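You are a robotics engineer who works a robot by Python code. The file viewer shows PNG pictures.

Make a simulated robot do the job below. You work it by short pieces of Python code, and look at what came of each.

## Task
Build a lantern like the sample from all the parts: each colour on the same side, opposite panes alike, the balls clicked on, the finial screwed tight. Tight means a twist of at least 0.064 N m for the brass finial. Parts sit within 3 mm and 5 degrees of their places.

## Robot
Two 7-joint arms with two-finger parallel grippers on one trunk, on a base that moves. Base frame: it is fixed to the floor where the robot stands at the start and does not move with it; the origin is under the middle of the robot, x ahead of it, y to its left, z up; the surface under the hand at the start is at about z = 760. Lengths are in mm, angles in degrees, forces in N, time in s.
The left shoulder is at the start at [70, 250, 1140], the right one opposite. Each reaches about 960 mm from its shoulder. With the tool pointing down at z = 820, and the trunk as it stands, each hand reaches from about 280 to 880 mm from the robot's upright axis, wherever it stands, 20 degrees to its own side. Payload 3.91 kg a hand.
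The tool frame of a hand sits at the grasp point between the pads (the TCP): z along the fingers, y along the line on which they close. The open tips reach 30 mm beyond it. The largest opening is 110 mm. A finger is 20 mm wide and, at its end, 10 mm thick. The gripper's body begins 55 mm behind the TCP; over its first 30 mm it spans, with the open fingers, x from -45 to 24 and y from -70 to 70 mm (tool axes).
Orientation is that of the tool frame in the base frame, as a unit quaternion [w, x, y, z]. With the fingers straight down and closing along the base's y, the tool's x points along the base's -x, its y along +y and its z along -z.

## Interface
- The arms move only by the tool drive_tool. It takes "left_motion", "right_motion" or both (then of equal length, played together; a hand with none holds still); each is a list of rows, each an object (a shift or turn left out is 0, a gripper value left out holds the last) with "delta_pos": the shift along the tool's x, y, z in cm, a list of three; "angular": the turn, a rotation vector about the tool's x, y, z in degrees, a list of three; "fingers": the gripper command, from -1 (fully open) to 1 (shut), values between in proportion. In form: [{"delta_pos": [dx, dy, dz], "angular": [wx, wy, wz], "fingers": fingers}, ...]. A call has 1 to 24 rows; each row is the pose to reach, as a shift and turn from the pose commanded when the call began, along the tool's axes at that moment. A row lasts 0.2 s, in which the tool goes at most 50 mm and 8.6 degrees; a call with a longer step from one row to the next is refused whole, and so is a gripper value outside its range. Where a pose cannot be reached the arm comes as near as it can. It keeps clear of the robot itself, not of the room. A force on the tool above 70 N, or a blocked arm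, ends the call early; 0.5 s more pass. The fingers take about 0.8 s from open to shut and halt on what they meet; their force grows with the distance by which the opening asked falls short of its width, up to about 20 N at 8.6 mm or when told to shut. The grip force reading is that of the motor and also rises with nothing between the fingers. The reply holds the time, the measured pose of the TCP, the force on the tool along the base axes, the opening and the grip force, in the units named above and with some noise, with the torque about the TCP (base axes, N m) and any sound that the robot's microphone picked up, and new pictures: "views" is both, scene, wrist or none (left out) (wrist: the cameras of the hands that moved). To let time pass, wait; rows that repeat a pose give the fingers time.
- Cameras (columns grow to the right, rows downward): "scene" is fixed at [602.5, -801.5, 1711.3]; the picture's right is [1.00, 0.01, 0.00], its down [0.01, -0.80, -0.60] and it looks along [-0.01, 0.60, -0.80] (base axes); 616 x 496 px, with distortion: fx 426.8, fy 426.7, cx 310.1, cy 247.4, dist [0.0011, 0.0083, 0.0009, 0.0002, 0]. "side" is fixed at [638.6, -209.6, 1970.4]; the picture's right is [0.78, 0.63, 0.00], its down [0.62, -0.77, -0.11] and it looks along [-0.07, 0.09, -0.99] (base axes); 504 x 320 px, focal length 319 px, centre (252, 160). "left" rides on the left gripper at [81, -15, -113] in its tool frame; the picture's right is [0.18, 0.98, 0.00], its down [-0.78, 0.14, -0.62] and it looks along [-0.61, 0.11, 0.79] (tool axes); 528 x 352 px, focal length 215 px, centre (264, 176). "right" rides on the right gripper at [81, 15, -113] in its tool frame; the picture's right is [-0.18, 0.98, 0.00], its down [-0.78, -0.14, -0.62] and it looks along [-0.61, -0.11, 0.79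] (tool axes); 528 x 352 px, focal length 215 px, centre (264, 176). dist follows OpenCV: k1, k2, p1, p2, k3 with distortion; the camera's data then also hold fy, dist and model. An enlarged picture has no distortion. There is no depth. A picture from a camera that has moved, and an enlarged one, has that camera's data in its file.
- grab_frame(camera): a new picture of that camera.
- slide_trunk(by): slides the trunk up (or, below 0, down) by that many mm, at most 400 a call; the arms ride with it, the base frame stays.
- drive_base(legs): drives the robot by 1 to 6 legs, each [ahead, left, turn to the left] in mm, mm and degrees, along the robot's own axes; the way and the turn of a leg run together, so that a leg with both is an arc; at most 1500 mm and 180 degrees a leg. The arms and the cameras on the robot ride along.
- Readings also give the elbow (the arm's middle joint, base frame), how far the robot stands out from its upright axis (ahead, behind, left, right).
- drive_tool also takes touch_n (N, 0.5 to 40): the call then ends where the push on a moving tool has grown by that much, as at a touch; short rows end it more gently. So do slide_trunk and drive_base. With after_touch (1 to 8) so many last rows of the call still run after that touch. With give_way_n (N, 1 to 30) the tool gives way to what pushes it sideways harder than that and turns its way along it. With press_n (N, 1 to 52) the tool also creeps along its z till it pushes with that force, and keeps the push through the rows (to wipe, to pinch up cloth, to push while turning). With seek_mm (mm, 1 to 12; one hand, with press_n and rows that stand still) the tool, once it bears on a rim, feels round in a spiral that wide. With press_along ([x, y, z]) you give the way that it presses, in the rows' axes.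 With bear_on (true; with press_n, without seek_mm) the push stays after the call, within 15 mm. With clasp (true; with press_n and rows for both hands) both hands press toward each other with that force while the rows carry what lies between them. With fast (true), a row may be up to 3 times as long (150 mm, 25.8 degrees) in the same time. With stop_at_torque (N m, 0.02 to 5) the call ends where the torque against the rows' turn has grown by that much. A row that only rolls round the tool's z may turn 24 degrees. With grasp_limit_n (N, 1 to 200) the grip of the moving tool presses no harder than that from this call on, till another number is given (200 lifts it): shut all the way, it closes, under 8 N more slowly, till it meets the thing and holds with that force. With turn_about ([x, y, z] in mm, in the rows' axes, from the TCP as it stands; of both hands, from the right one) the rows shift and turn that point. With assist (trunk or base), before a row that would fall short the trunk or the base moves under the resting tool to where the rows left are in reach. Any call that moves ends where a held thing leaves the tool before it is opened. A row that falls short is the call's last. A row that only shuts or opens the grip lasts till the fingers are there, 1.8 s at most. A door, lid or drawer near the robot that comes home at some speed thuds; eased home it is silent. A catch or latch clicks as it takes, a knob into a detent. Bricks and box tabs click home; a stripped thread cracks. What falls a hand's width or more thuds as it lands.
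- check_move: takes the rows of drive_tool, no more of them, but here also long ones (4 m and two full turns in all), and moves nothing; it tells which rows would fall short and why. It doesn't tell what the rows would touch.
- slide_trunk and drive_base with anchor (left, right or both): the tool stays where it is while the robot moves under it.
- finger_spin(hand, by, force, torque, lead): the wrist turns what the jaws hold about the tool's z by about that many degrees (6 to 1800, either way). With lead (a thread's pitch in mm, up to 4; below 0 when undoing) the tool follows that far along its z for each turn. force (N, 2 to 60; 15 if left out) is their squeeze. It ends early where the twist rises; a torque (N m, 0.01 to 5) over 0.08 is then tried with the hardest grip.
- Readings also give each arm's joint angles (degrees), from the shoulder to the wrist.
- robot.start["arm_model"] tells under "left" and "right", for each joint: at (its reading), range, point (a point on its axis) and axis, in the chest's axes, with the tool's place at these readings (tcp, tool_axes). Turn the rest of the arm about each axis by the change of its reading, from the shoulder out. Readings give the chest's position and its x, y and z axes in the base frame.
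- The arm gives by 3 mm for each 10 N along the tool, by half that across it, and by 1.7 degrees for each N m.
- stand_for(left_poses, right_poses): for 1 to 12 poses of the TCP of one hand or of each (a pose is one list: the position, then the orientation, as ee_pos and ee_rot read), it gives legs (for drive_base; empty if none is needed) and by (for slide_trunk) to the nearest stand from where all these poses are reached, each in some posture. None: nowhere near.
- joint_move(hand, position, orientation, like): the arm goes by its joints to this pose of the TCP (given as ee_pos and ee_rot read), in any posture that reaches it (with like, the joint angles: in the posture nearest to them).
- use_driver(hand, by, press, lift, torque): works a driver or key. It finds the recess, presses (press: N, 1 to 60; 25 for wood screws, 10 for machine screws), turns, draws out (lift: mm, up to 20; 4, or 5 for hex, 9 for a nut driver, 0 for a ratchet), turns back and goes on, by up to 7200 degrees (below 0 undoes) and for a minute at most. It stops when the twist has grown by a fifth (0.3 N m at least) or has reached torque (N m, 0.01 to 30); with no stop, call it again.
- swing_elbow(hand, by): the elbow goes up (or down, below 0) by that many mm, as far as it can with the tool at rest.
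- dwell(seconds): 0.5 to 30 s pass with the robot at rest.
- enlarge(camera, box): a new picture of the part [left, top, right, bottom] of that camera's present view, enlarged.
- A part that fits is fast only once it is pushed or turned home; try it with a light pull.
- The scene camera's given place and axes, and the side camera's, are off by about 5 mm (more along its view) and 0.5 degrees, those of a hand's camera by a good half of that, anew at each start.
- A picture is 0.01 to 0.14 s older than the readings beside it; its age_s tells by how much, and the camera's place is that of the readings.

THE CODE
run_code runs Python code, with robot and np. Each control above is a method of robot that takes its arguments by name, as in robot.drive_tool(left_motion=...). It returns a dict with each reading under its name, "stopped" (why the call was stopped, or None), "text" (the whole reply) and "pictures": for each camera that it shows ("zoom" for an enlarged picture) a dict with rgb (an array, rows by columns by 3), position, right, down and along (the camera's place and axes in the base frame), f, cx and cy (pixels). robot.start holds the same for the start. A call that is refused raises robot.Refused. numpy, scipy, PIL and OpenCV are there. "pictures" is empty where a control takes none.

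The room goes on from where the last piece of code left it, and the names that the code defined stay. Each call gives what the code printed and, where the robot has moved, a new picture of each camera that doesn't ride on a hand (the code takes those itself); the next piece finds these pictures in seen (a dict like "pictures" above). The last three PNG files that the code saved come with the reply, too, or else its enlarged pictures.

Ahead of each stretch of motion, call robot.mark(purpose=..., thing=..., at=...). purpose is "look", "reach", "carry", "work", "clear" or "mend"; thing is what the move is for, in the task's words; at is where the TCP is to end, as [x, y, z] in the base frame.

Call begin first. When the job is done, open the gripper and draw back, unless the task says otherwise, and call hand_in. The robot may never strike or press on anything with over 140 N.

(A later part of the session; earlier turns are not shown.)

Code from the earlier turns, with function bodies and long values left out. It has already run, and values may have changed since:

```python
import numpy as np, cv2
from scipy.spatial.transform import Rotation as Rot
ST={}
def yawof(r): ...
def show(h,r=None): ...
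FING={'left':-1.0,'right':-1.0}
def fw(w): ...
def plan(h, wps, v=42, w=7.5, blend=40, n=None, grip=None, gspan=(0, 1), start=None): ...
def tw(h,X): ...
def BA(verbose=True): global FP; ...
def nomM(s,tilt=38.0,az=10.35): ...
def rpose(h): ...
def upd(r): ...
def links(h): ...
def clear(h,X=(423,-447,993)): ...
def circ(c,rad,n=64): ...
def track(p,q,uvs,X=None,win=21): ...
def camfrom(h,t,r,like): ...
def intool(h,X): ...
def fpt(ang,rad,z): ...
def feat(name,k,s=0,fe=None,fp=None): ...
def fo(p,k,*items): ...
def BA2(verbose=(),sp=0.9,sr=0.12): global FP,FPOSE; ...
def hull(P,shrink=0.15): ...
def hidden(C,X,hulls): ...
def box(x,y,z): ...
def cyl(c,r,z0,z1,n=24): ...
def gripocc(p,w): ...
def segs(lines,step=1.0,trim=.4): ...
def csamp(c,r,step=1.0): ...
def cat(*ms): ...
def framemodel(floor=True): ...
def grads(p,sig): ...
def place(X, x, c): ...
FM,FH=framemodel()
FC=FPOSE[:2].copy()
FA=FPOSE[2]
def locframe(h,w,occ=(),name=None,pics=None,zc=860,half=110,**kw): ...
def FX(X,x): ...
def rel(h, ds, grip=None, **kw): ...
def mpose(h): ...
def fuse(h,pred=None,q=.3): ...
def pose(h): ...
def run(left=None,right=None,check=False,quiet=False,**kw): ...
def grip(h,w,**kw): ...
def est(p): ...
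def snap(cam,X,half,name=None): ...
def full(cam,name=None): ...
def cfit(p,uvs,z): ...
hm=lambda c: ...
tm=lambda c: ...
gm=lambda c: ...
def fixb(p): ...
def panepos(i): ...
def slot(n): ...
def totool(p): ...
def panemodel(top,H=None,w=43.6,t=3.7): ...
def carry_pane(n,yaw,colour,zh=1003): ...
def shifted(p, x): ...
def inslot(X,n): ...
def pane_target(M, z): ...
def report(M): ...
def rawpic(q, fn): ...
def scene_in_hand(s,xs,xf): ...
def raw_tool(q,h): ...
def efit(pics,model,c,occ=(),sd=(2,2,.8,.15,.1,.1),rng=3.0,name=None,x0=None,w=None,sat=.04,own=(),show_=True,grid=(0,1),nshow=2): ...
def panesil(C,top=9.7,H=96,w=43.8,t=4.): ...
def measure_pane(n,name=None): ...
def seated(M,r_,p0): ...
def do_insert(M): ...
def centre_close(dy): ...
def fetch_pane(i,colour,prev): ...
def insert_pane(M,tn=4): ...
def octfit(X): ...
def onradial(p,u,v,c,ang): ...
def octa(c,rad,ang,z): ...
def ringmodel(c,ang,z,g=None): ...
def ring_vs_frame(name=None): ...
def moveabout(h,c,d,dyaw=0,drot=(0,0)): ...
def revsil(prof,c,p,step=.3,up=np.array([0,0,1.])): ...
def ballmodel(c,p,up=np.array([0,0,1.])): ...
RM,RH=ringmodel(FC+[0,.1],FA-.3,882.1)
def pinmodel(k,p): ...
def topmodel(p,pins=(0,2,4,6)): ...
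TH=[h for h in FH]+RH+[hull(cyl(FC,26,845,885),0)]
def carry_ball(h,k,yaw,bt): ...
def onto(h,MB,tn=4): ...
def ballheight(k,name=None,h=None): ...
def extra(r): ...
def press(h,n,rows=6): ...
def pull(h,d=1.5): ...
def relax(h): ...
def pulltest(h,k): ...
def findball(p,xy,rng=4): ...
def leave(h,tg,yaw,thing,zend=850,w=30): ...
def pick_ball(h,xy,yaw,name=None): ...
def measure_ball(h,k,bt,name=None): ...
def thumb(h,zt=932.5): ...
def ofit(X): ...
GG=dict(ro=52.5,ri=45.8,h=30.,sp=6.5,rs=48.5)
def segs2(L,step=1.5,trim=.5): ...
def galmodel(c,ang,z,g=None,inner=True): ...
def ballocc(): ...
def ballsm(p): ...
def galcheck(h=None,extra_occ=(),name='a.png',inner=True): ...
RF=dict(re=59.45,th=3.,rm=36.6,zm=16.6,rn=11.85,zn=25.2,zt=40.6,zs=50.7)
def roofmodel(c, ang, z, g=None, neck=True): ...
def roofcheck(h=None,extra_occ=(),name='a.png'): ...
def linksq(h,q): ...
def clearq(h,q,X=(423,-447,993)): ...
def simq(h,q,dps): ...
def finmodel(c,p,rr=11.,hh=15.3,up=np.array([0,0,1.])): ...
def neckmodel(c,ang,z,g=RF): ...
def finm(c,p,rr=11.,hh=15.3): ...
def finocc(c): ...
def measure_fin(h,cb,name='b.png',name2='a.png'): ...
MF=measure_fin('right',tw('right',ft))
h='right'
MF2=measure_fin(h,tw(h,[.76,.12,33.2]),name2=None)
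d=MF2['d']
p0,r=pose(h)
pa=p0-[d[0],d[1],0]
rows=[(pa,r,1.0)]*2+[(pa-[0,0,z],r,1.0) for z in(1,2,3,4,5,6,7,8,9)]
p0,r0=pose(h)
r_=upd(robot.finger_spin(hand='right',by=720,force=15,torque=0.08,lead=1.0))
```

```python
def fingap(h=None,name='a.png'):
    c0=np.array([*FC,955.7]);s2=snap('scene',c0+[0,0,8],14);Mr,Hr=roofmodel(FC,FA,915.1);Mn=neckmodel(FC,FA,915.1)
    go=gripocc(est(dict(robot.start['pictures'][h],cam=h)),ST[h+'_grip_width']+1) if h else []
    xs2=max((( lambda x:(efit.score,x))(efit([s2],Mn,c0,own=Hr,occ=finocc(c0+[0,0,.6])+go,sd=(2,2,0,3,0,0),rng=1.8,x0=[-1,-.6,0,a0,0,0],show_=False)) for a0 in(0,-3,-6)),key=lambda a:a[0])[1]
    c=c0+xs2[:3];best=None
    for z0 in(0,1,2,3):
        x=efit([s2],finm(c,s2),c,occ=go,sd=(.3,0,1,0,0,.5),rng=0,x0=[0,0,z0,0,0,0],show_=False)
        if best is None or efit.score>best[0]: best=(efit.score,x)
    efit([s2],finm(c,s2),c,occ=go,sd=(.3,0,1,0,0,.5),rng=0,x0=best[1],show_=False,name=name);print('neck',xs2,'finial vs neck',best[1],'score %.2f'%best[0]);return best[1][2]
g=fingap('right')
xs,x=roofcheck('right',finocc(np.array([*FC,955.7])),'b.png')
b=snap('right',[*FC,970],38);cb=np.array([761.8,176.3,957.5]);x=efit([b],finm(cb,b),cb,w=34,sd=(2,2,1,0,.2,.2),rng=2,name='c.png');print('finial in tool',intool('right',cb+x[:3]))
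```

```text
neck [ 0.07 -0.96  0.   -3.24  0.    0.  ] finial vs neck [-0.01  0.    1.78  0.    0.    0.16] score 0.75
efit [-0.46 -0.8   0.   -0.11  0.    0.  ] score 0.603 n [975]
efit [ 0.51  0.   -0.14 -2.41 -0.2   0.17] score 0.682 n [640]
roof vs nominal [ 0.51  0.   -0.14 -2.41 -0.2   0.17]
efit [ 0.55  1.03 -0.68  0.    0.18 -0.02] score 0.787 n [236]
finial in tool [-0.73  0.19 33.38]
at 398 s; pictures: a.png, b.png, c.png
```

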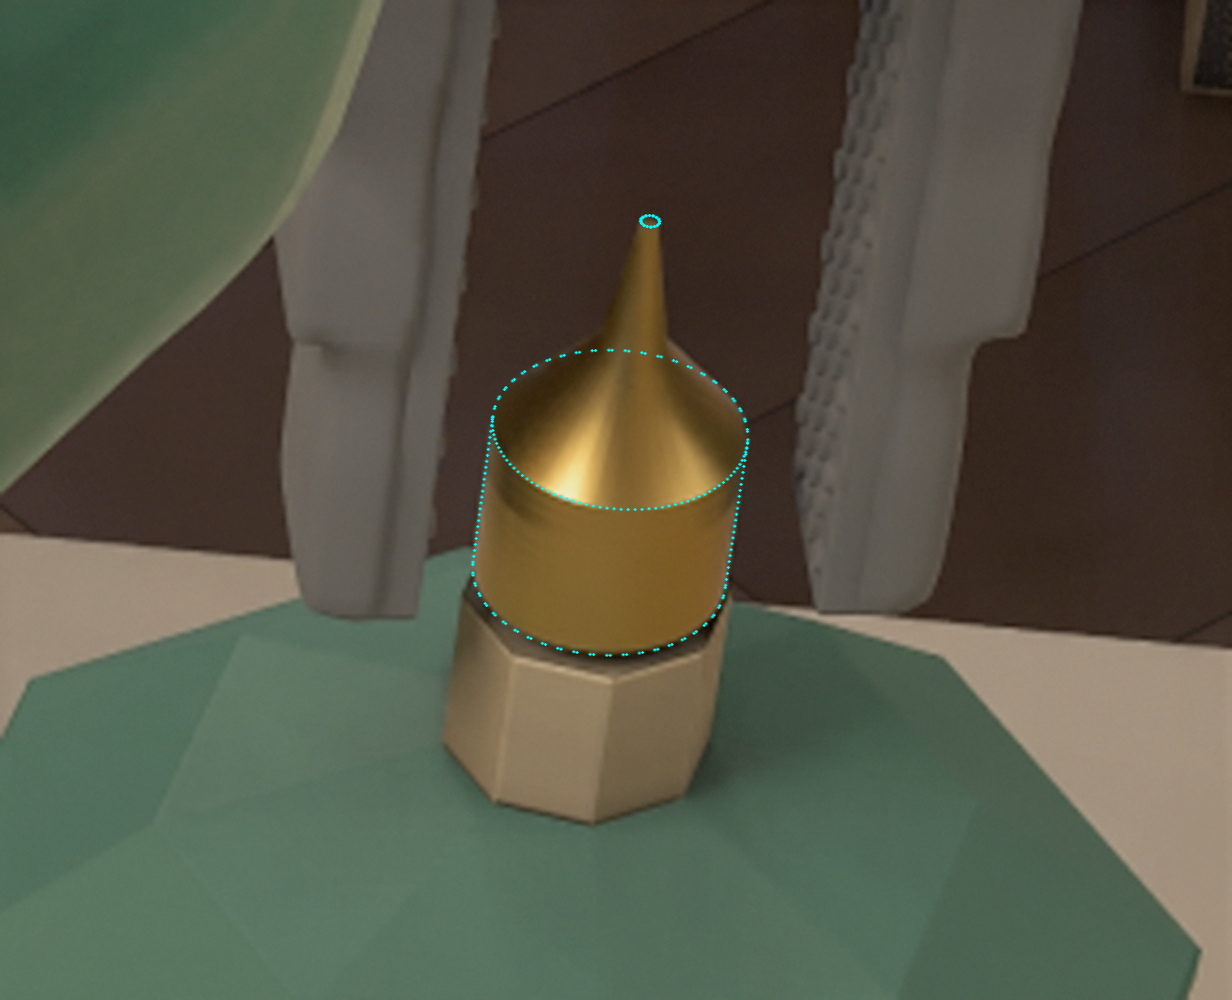

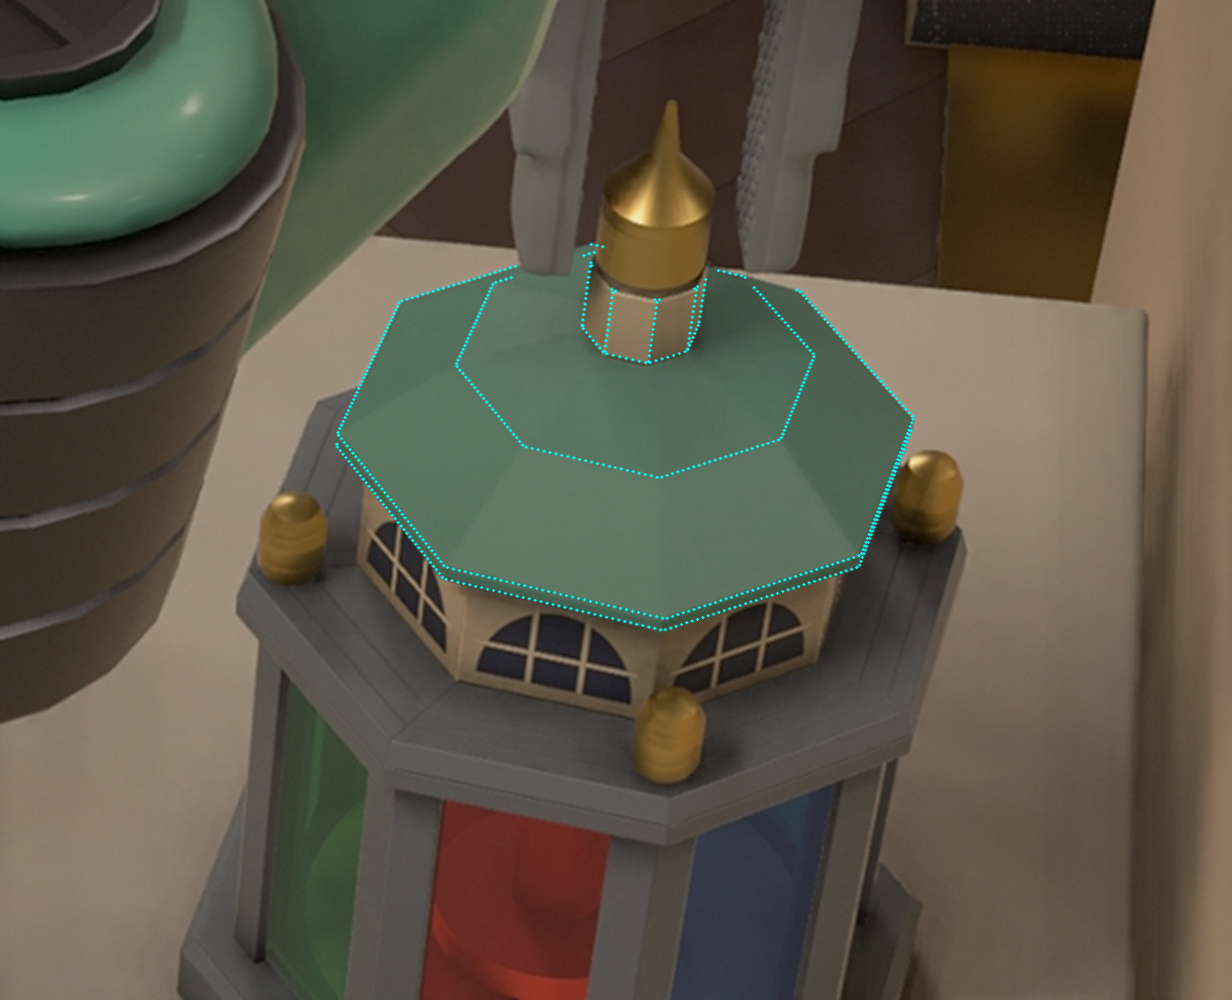

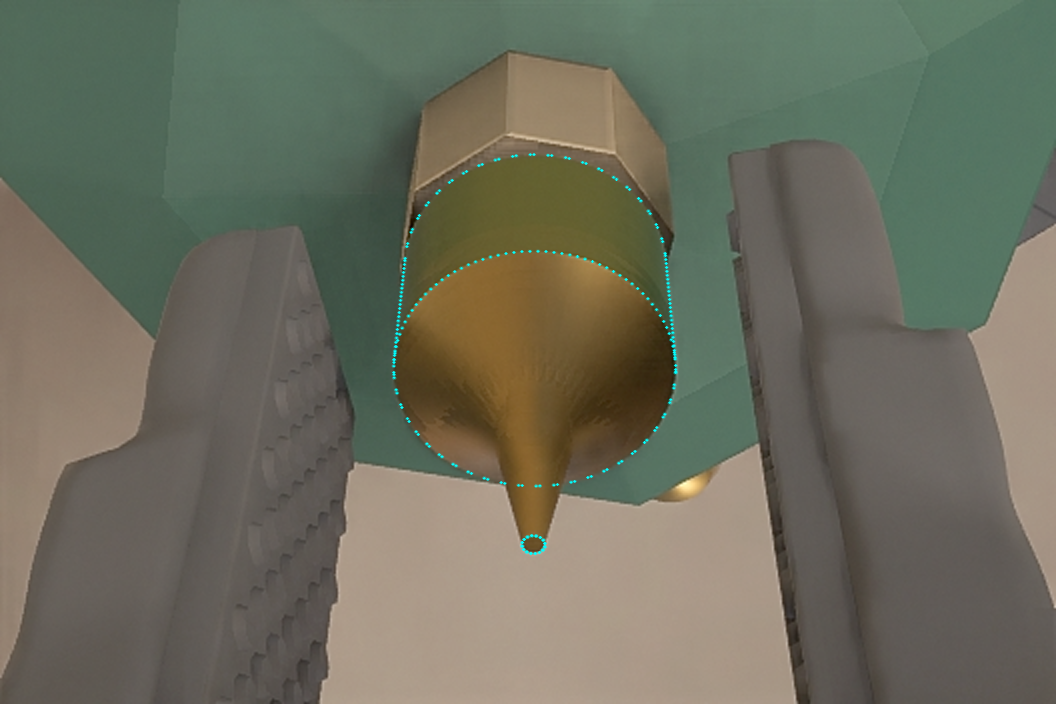

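```python
p0,r0=pose(h)
robot.mark(purpose='work',thing='finial',at=[p0[0],p0[1],p0[2]-1.8])
r_=upd(robot.finger_spin(hand='right',by=800,force=18,torque=0.09,lead=1.0));fuse(h);show(h);print([l for l in r_['text'].split('\n') if not l.startswith(('left','right_e'))])
FING[h]=fw(ST['right_grip_width'])
g=fingap('right')
xs,x=roofcheck('right',finocc(np.array([*FC,955.7])),'b.png')
```

```text
right t 445.6 p [761.05 177.18 989.46] yaw 330.2 lean [-0.04 -0.79] F [-0.5, 0.2, -0.1] Tq [-0.01, -0.04, -0.01] w 33.2 gf 0.1 j [ 81.   1. -93.  68. -97.  85.  98.] stop the twist at the wrist rose to the torque asked for
['t: 445.6', 'right_force: [-0.5, 0.2, -0.1]', 'right_mean force: [0.1, 0.13, 0.02]', 'right_wrist_torque: [-0.01, -0.04, -0.01]', 'right_grip_width: 33.2', 'right_gripper_force: 0.1', 'right_joint angles: [81.4, 1.0, -92.7, 68.2, -97.4, 84.7, 97.8]', 'trunk travel left (down, up): [-718.0, 222.0]', 'robot x, y, heading: [135.7, 78.9, 0.2]', 'stands out: [716.0, 290.0, 692.0, 310.0]', 'chest position: [139.7, 82.7, 1282.1]', 'chest axes: [[1.0, 0.0015, -0.0039], [-0.0015, 1.0, -0.0018], [0.0039, 0.0018, 1.0]]', 'fingers rolled: 671.0', 'strokes: 6', 'stopped: the twist at the wrist rose to the torque asked for']
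neck [ 0.07 -0.29  0.   -0.83  0.    0.  ] finial vs neck [-0.04  0.   -0.27  0.    0.    0.18] score 0.80
efit [-0.3  -0.45  0.   -0.26  0.    0.  ] score 0.598 n [975]
efit [ 0.32  0.    0.18 -0.2  -0.19  0.22] score 0.669 n [619]
roof vs nominal [ 0.32  0.    0.18 -0.2  -0.19  0.22]
at 446 s; pictures: scene, side, a.png, b.png
```

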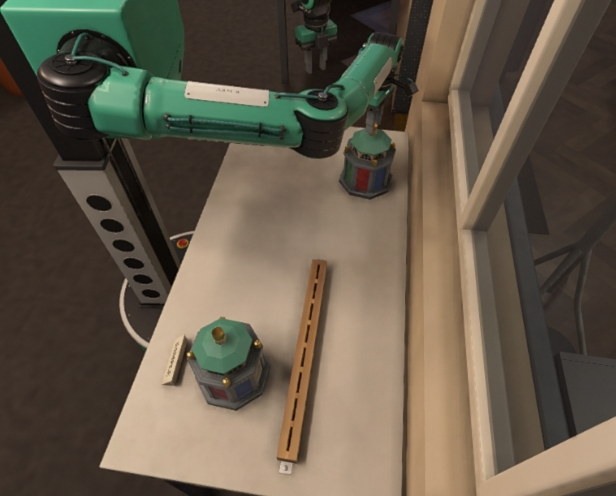

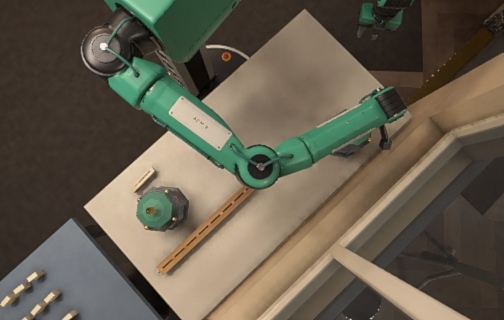

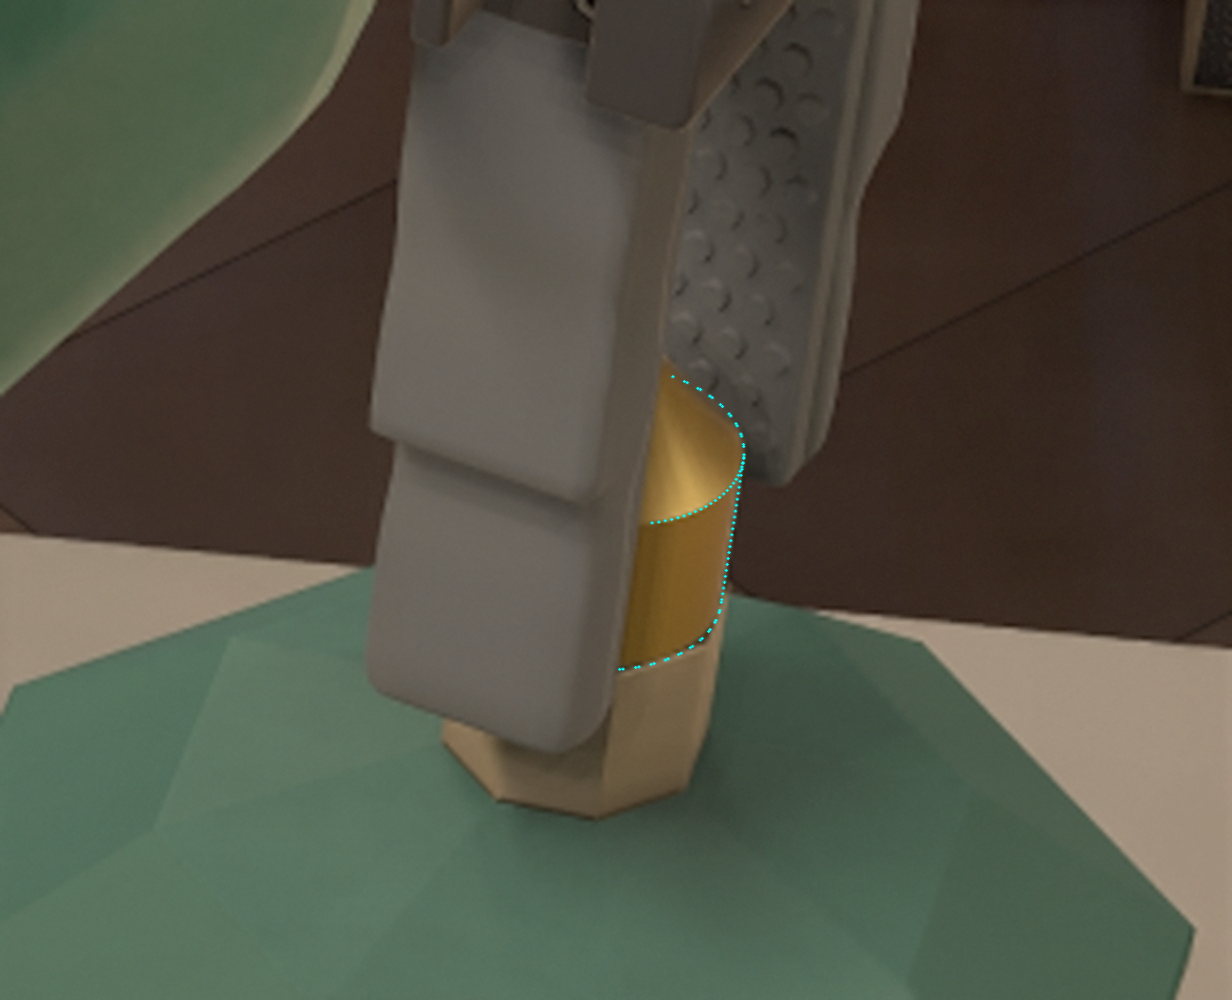

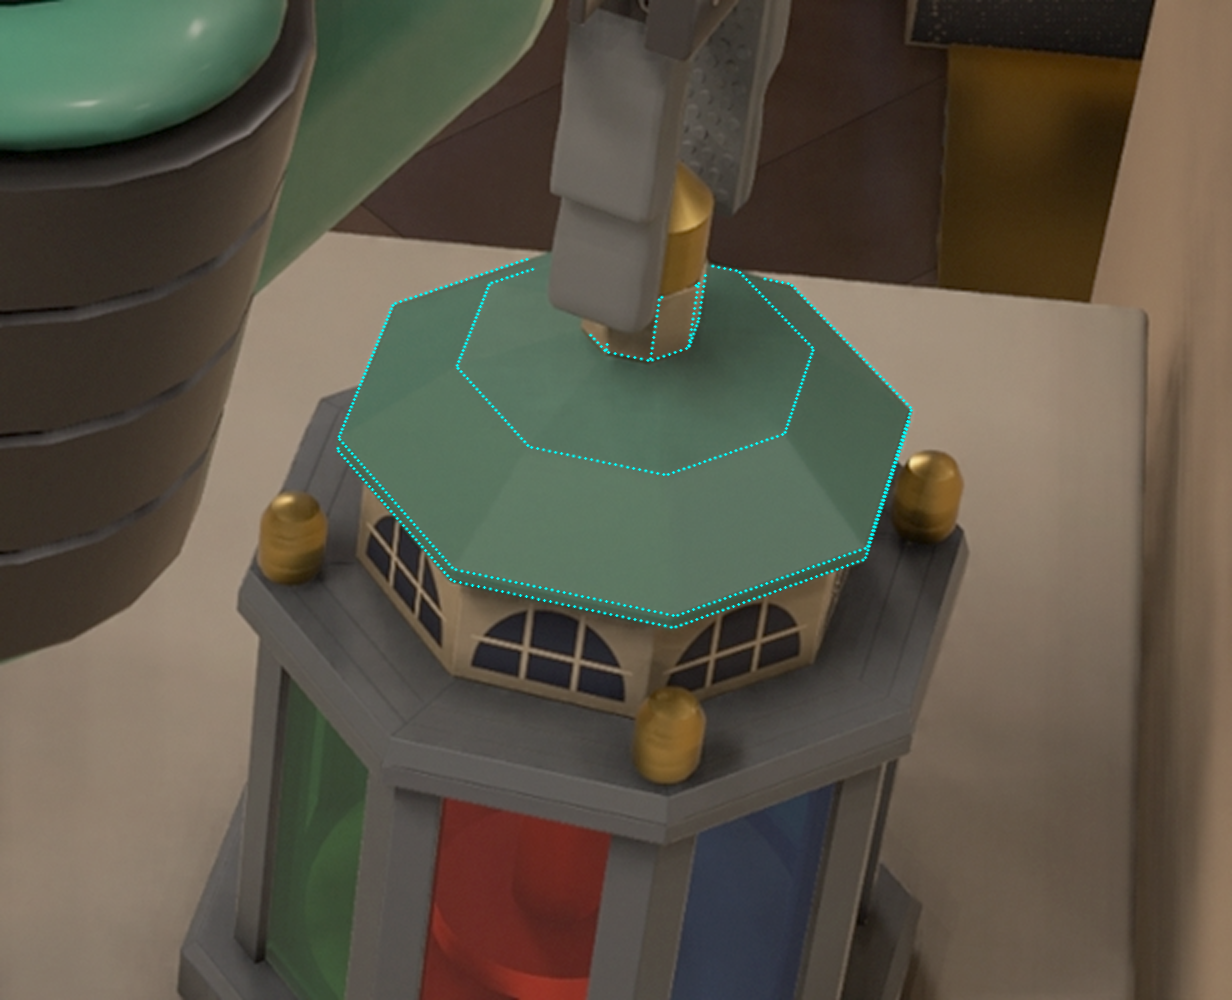

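```python
def galangle(h=None,name='a.png'):
    s=snap('scene',[FC[0],FC[1]-20,890],26);Mg,Hg=galmodel(FC,FA,912.1,inner=False);_,Hr2=roofmodel(FC,FA,915.1,dict(RF,re=61.5,th=4));_,Hg2=galmodel(FC,FA,912.1,dict(GG,ro=55,ri=45,rs=50))
    xs=efit([s],cat(FM,RM),[*FC,876],own=TH,occ=Hg2+Hr2+ballocc(),sd=(3,3,0,2,0,0),rng=1.5,show_=False)
    xr=efit([s],RM,[*FC,876],own=TH,occ=Hg2+Hr2+ballocc(),sd=(1,1,0,2,0,0),rng=0,x0=xs,show_=False)
    xfm=efit([s],FM,[*FC,876],own=TH,occ=Hg2+Hr2+ballocc(),sd=(1,1,0,2,0,0),rng=0,x0=xs,show_=False)
    res=[]
    for a0 in(-4,-2,0,2):
        x0=xs.copy();x0[3]+=a0;x=efit([s],Mg,[*FC,876],own=Hg,occ=Hr2+ballocc(),sd=(1,1,0,3,0,0),rng=.9,x0=x0,show_=False);res.append((efit.score,x))
    x=max(res,key=lambda a:a[0])[1];x=efit([s],Mg,[*FC,876],own=Hg,occ=Hr2+ballocc(),sd=(1,1,0,3,0,0),rng=0,x0=x,show_=False,name=name)
    print('frame',xfm,'ring',xr,'gallery',x,'score %.2f'%efit.score);return x
xg=galangle()
b=snap('right',[*FC,966],30,'b.png')
r_=robot.grab_frame(camera='side');print(list(r_.keys()))
```

```text
frame [-0.6  -0.89  0.   -0.01  0.    0.  ] ring [-0.16 -0.85  0.   -0.08  0.    0.  ] gallery [ 0.03 -0.01  0.   -2.45  0.    0.  ] score 0.77
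['stopped', 'text', 'taken', 'pictures']
at 446 s; pictures: a.png, b.png
```

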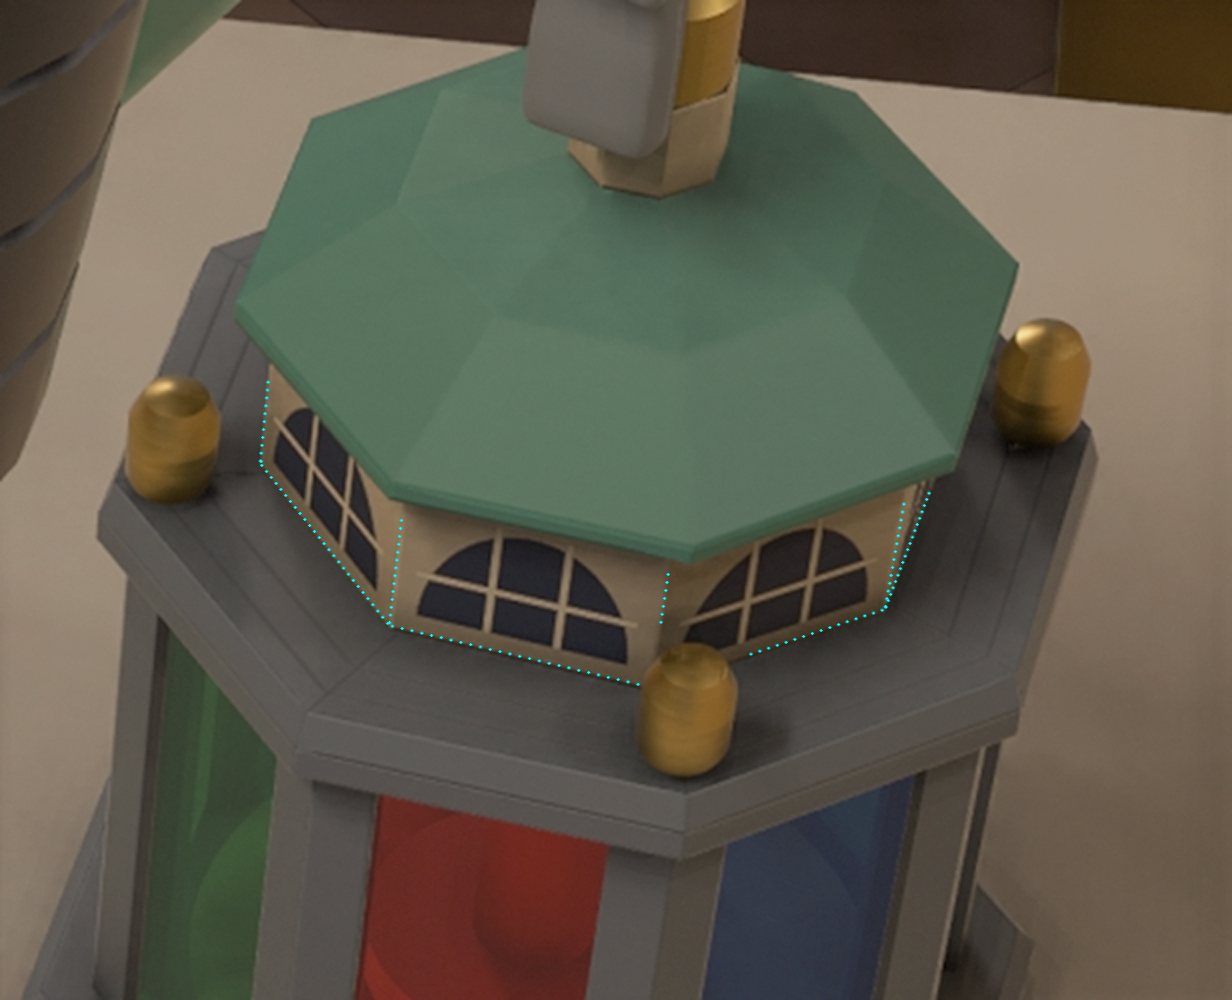

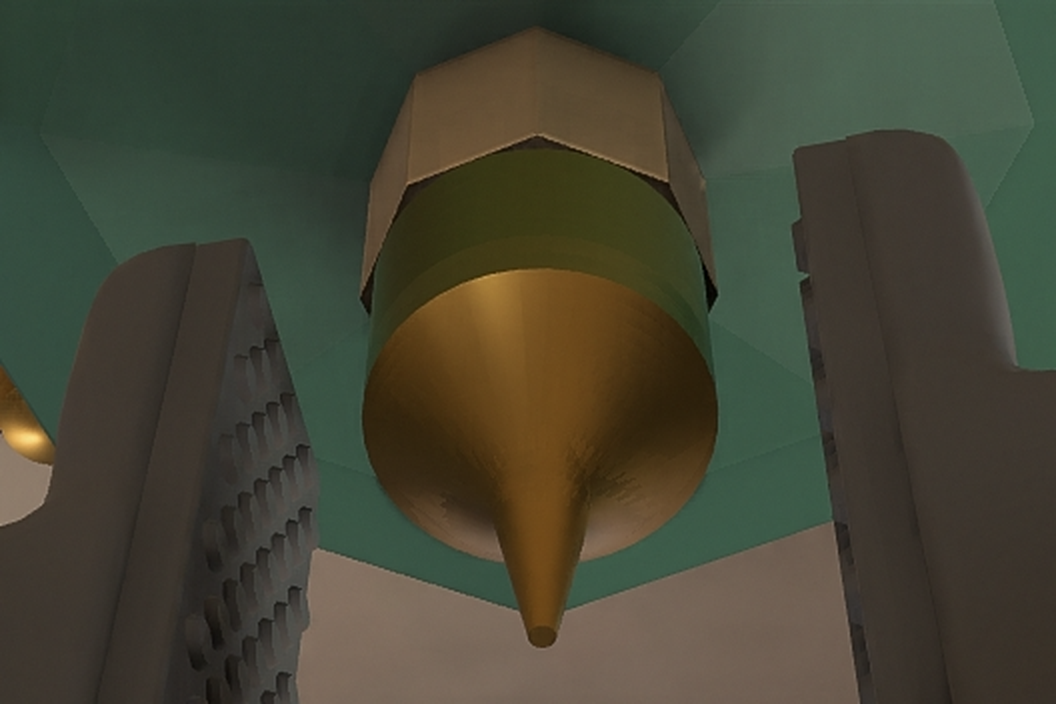

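```python
h='right';cb=tw(h,[0,0,33.5]);x=efit([b],finm(cb,b),cb,w=34,sd=(2,2,1,0,.2,.2),rng=2);print('finial in tool',intool('right',cb+x[:3]))
p0,r0=pose(h);robot.mark(purpose='work',thing='finial',at=[*p0])
r_=grip(h,0,grasp_limit_n=200);j0=ST['right_joint angles'][6];y0=yawof(mpose(h)[1])
xs,x=roofcheck('right',finocc(np.array([*FC,955.7])),'b.png')
r_=upd(robot.drive_tool(right_motion=[{'angular':[0,0,1.0*(i+1)]} for i in range(20)],stop_at_torque=0.09));fuse(h);show(h);print(extra(r_))
print('wrist turned',ST['right_joint angles'][6]-j0,y0-yawof(mpose(h)[1]))
xs,x=roofcheck('right',finocc(np.array([*FC,955.7])),'b.png');xg=galangle()
```

```text
efit [-0.44  0.85 -0.44  0.    0.08  0.15] score 0.809 n [236]
finial in tool [-0.81 -0.52 33.92]
right t 446.2 p [761.2  177.22 989.41] yaw 330.2 lean [-0.06 -0.81] F [-0.2, -1.0, -0.5] Tq [-0.04, -0.05, -0.01] w 21.1 gf 20.3 j [ 81.   1. -93.  68. -97.  85.  98.] stop None
efit [-0.32 -0.57  0.   -0.19  0.    0.  ] score 0.600 n [975]
efit [ 0.3   0.    0.17 -0.52 -0.14  0.25] score 0.669 n [631]
roof vs nominal [ 0.3   0.    0.17 -0.52 -0.14  0.25]
right t 448.1 p [762.85 177.59 988.27] yaw 326.2 lean [-0.05 -0.55] F [0.0, -0.7, 1.0] Tq [-0.01, -0.01, 0.0] w 21.1 gf 20.0 j [ 81.   1. -92.  68. -98.  85. 102.] stop stopped in row 6 (right hand): the torque grew by the amount asked; the commanded pose is now the measured one
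['stopped in row 6 (right hand): the torque grew by the amount asked; the commanded pose is now the measured one']
wrist turned 3.8999999999999915 4.088499998011287
efit [-0.31 -0.58  0.   -0.18  0.    0.  ] score 0.599 n [975]
efit [ 0.42  0.    0.15 -3.27 -0.14  0.25] score 0.670 n [631]
roof vs nominal [ 0.42  0.    0.15 -3.27 -0.14  0.25]
frame [-0.59 -0.88  0.   -0.03  0.    0.  ] ring [-0.25 -0.71  0.   -0.46  0.    0.  ] gallery [ 0.02 -0.01  0.   -2.49  0.    0.  ] score 0.77
at 448 s; pictures: scene, side, b.png, a.png
```

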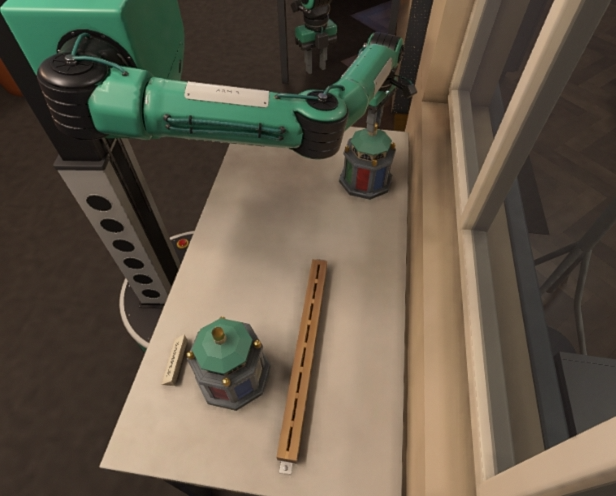

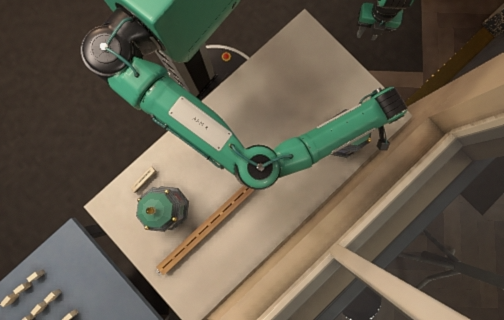

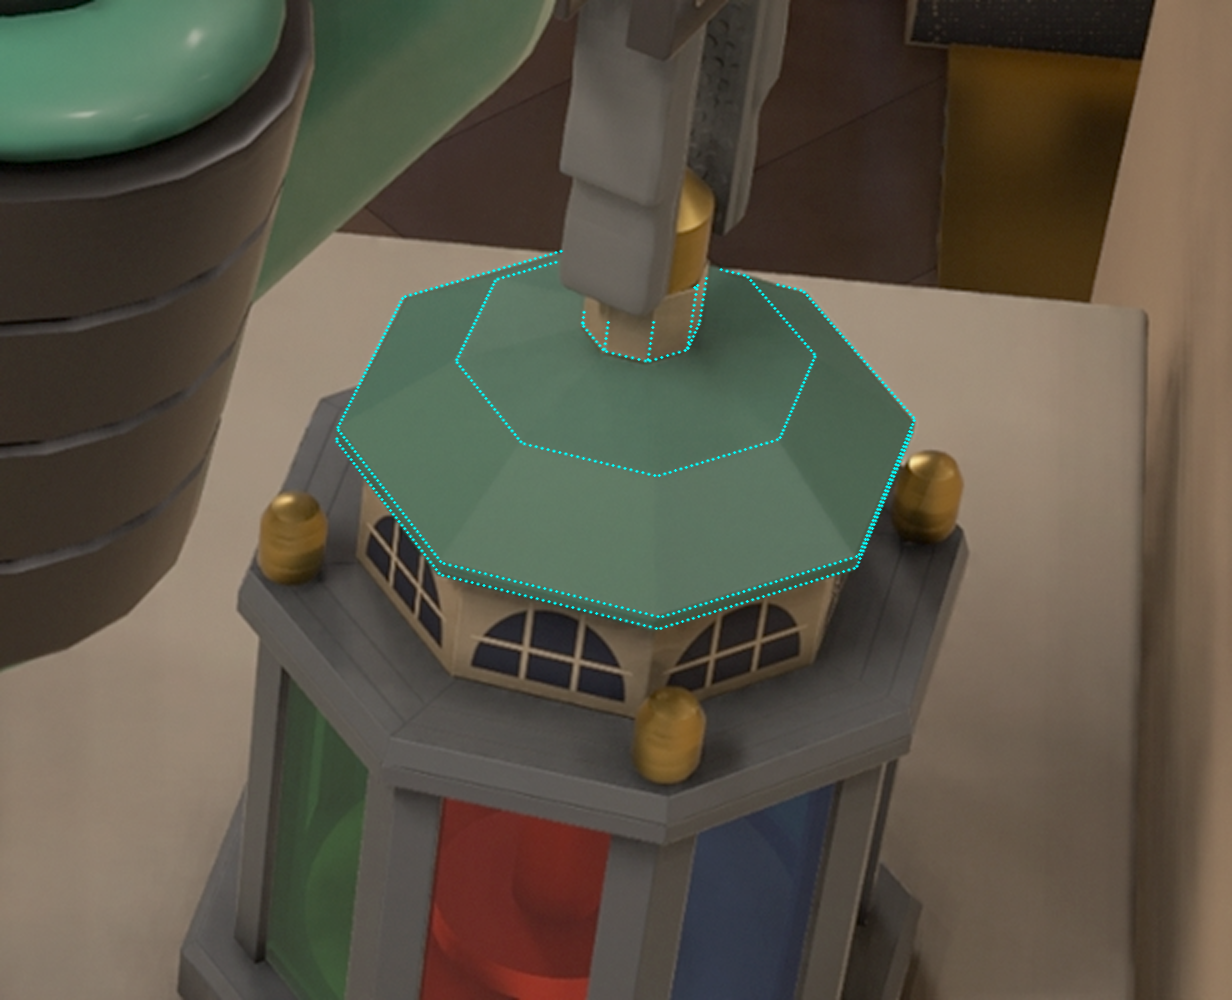

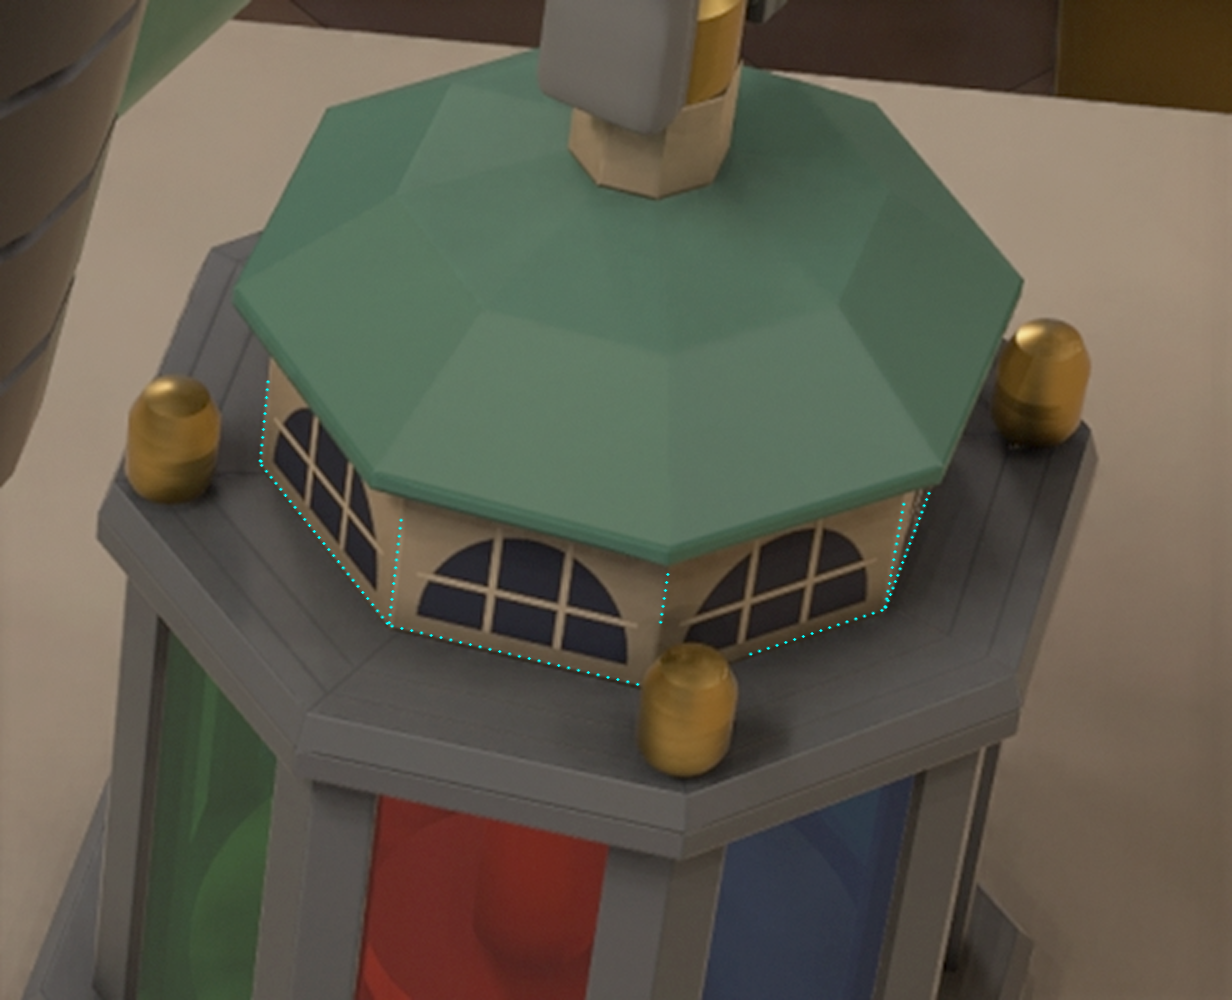

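```python
h='right';p,r=pose(h);robot.mark(purpose='clear',thing='finial',at=[640,20,1060])
r_=run(right=[(p,r,fw(38))]*2)
xs,x=roofcheck('right',finocc(np.array([*FC,955.7])),'b.png');xg=galangle(name=None)
a=snap(h,[FC[0]+10,FC[1]-8,905],135);w=ST['right_grip_width']
Mr,Hr=roofmodel(FC,FA,915.1);_,Hr2=roofmodel(FC,FA-3,915.1,dict(RF,re=61.5,th=4));_,Hg2=galmodel(FC,FA,912.1,dict(GG,ro=55,ri=45,rs=50));fo_=finocc(np.array([*FC,955.7]))
xf=efit([a],cat(FM,RM),[*FC,876],occ=Hg2+Hr2+ballocc()+fo_,own=TH,w=w,name='a.png',sd=(2,2,.8,1,.3,.3))
x0=xf.copy();x0[3]-=3.3
xr=efit([a],Mr,[*FC,876],own=Hr,occ=fo_+ballocc(),w=w,sd=(1,1,1,2,.3,.3),rng=1.5,x0=x0,name='c.png');print('roof - frame',xr-xf)
```

```text
right t 448.9 p [763.1  177.41 988.42] yaw 326.2 lean [-0.1  -0.59] F [-0.3, 0.6, 0.2] Tq [-0.02, 0.02, 0.05] w 38.7 gf 0.1 j [ 81.   1. -92.  68. -97.  85. 102.] stop None
efit [-0.31 -0.58  0.   -0.19  0.    0.  ] score 0.598 n [975]
efit [ 0.44  0.    0.16 -3.25 -0.15  0.27] score 0.672 n [610]
roof vs nominal [ 0.44  0.    0.16 -3.25 -0.15  0.27]
frame [-0.59 -0.89  0.   -0.04  0.    0.  ] ring [-0.23 -0.71  0.   -0.45  0.    0.  ] gallery [ 0.01 -0.02  0.   -2.44  0.    0.  ] score 0.77
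efit [-0.06  0.33  0.09  0.17 -0.07  0.02] score 0.672 n [338]
efit [-0.16  0.52 -0.64 -4.2  -0.03  0.03] score 0.719 n [500]
roof - frame [-0.1   0.19 -0.73 -4.37  0.04  0.02]
at 449 s; pictures: scene, side, b.png, a.png, c.png
```

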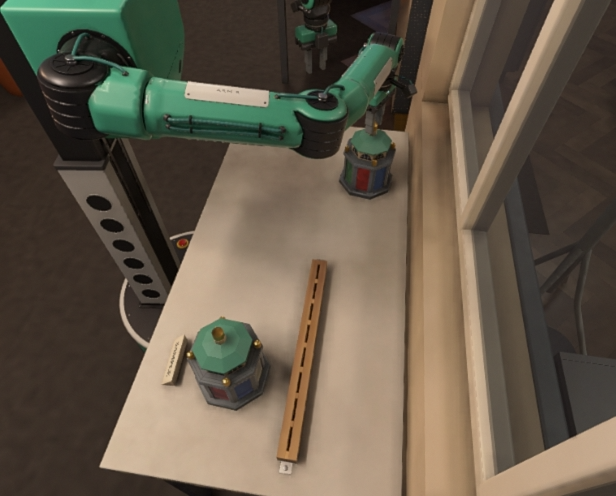

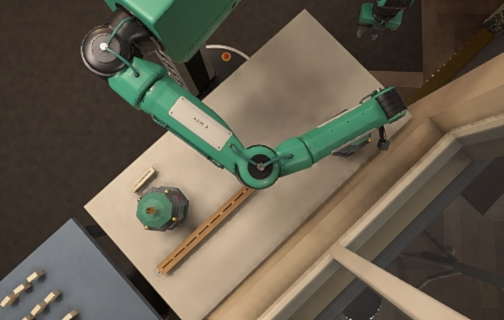

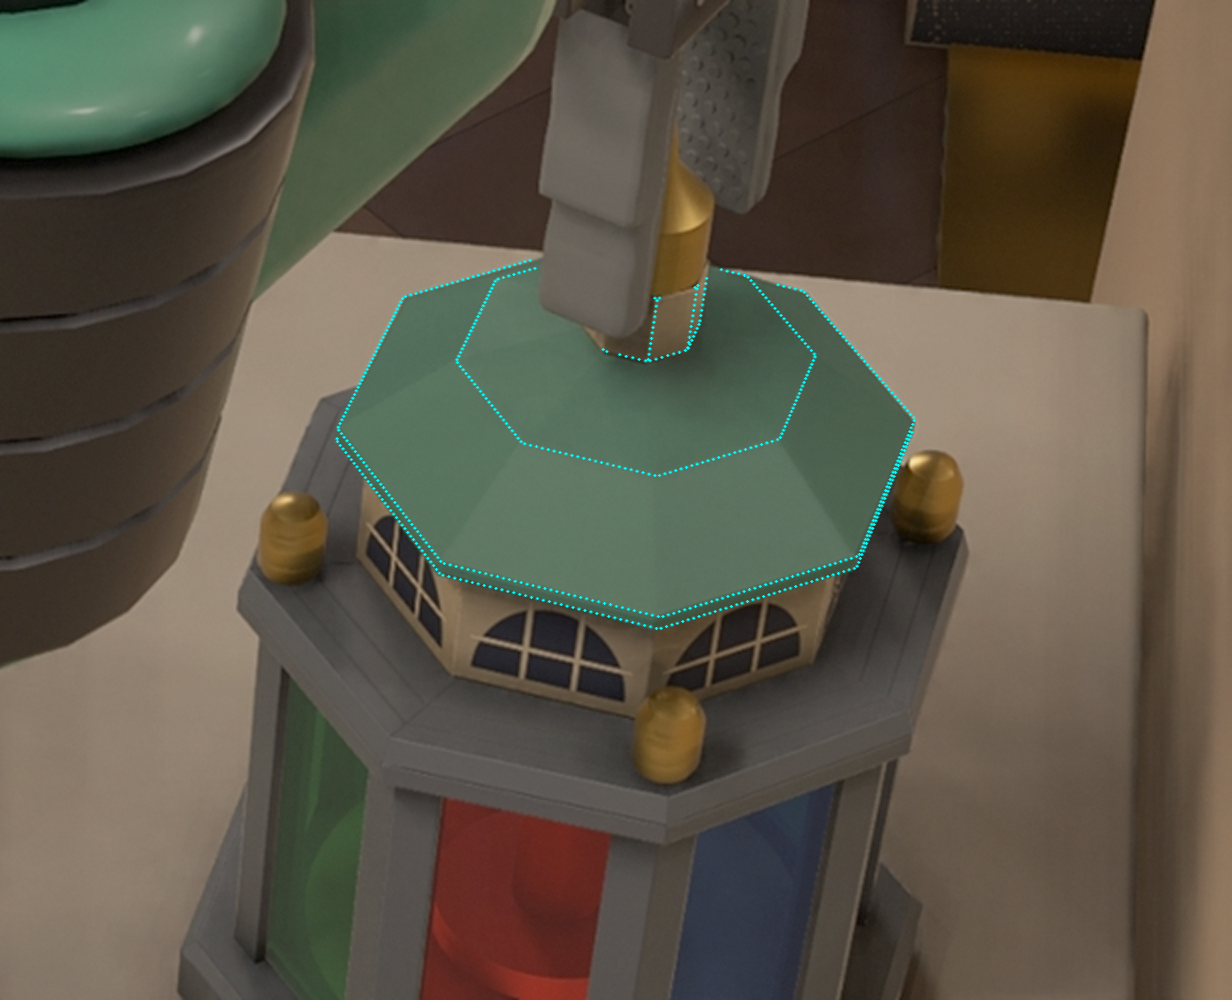

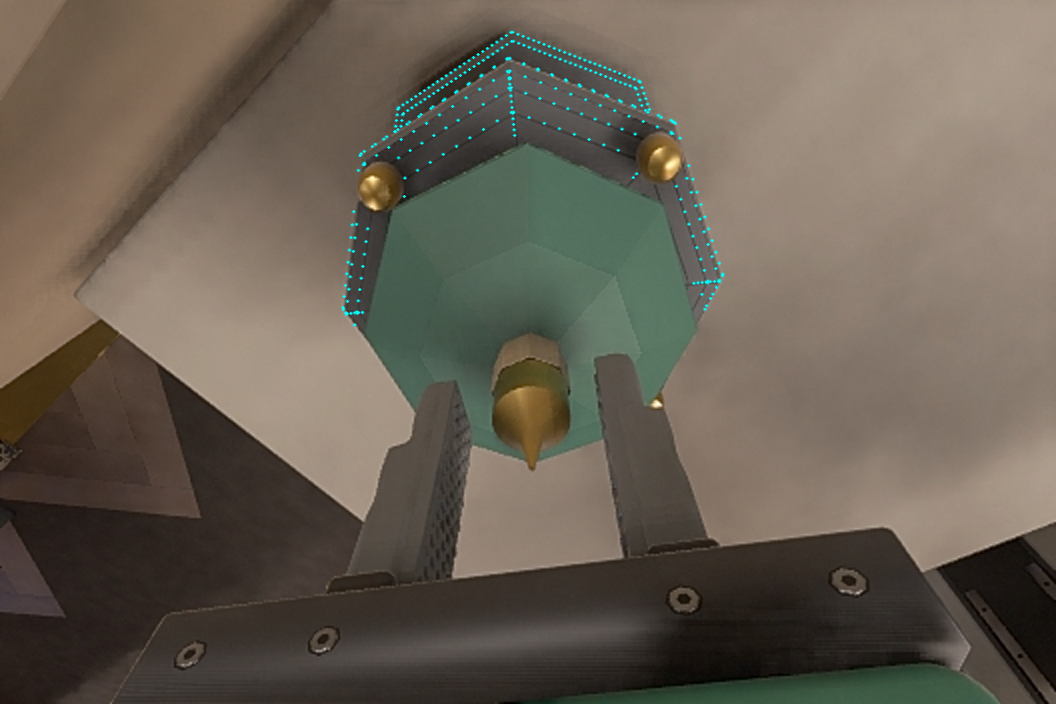

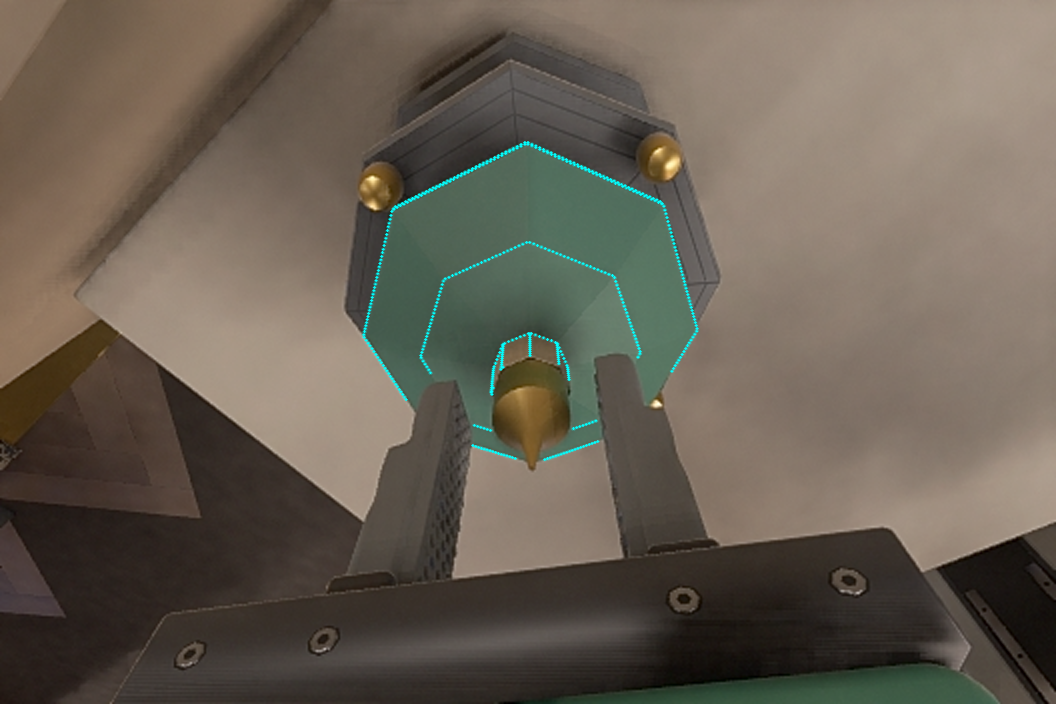

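```python
h='right';p,r=pose(h);nc=FC+xr[:2];yaw=FA+xr[3]+22.5+135+1.0
robot.mark(purpose='work',thing='roof',at=[*nc,972.8])
r_=run(right=plan(h,[([*nc,972.8],yaw)],v=8,w=5,grip=30))
if not r_['stopped']:
    grip(h,0)
    xs,x=roofcheck('right',finocc(np.array([*FC,955.7])),None)
    p,r=pose(h)
    r_=run(right=[(p,Rot.from_euler('z',a_,degrees=True)*r,1.0) for a_ in(.7,1.6,2.4,2.9)])
    xs,x=roofcheck('right',finocc(np.array([*FC,955.7])),'b.png');xg=galangle(name=None)
```

```text
right t 450.4 p [762.34 177.44 972.91] yaw 340.1 lean [-0.04 -0.01] F [0.2, -0.7, -0.9] Tq [-0.01, 0.02, 0.02] w 34.3 gf 0.0 j [ 80.   1. -94.  68. -98.  83.  87.] stop None
right t 450.9 p [762.43 177.61 972.92] yaw 340.1 lean [ 0.03 -0.04] F [0.7, 0.9, -0.1] Tq [-0.02, 0.1, 0.01] w 21.7 gf 20.1 j [ 80.   1. -94.  68. -98.  83.  88.] stop None
efit [-0.31 -0.59  0.   -0.16  0.    0.  ] score 0.600 n [975]
efit [ 0.28  0.    0.39 -3.13 -0.11  0.23] score 0.673 n [595]
roof vs nominal [ 0.28  0.    0.39 -3.13 -0.11  0.23]
right t 452.0 p [762.4  177.62 972.91] yaw 343.0 lean [ 0.08 -0.02] F [0.0, 0.2, 0.9] Tq [0.11, 0.02, -0.01] w 21.7 gf 20.9 j [ 80.   1. -94.  68. -98.  83.  85.] stop None
efit [-0.32 -0.58  0.   -0.18  0.    0.  ] score 0.601 n [975]
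efit [ 0.    0.    0.4  -1.   -0.13  0.18] score 0.675 n [597]
roof vs nominal [ 0.    0.    0.4  -1.   -0.13  0.18]
frame [-0.63 -1.15  0.   -0.06  0.    0.  ] ring [-0.26 -0.8   0.   -0.03  0.    0.  ] gallery [-0.03 -0.01  0.   -2.33  0.    0.  ] score 0.76
at 452 s; pictures: scene, side, b.png
```

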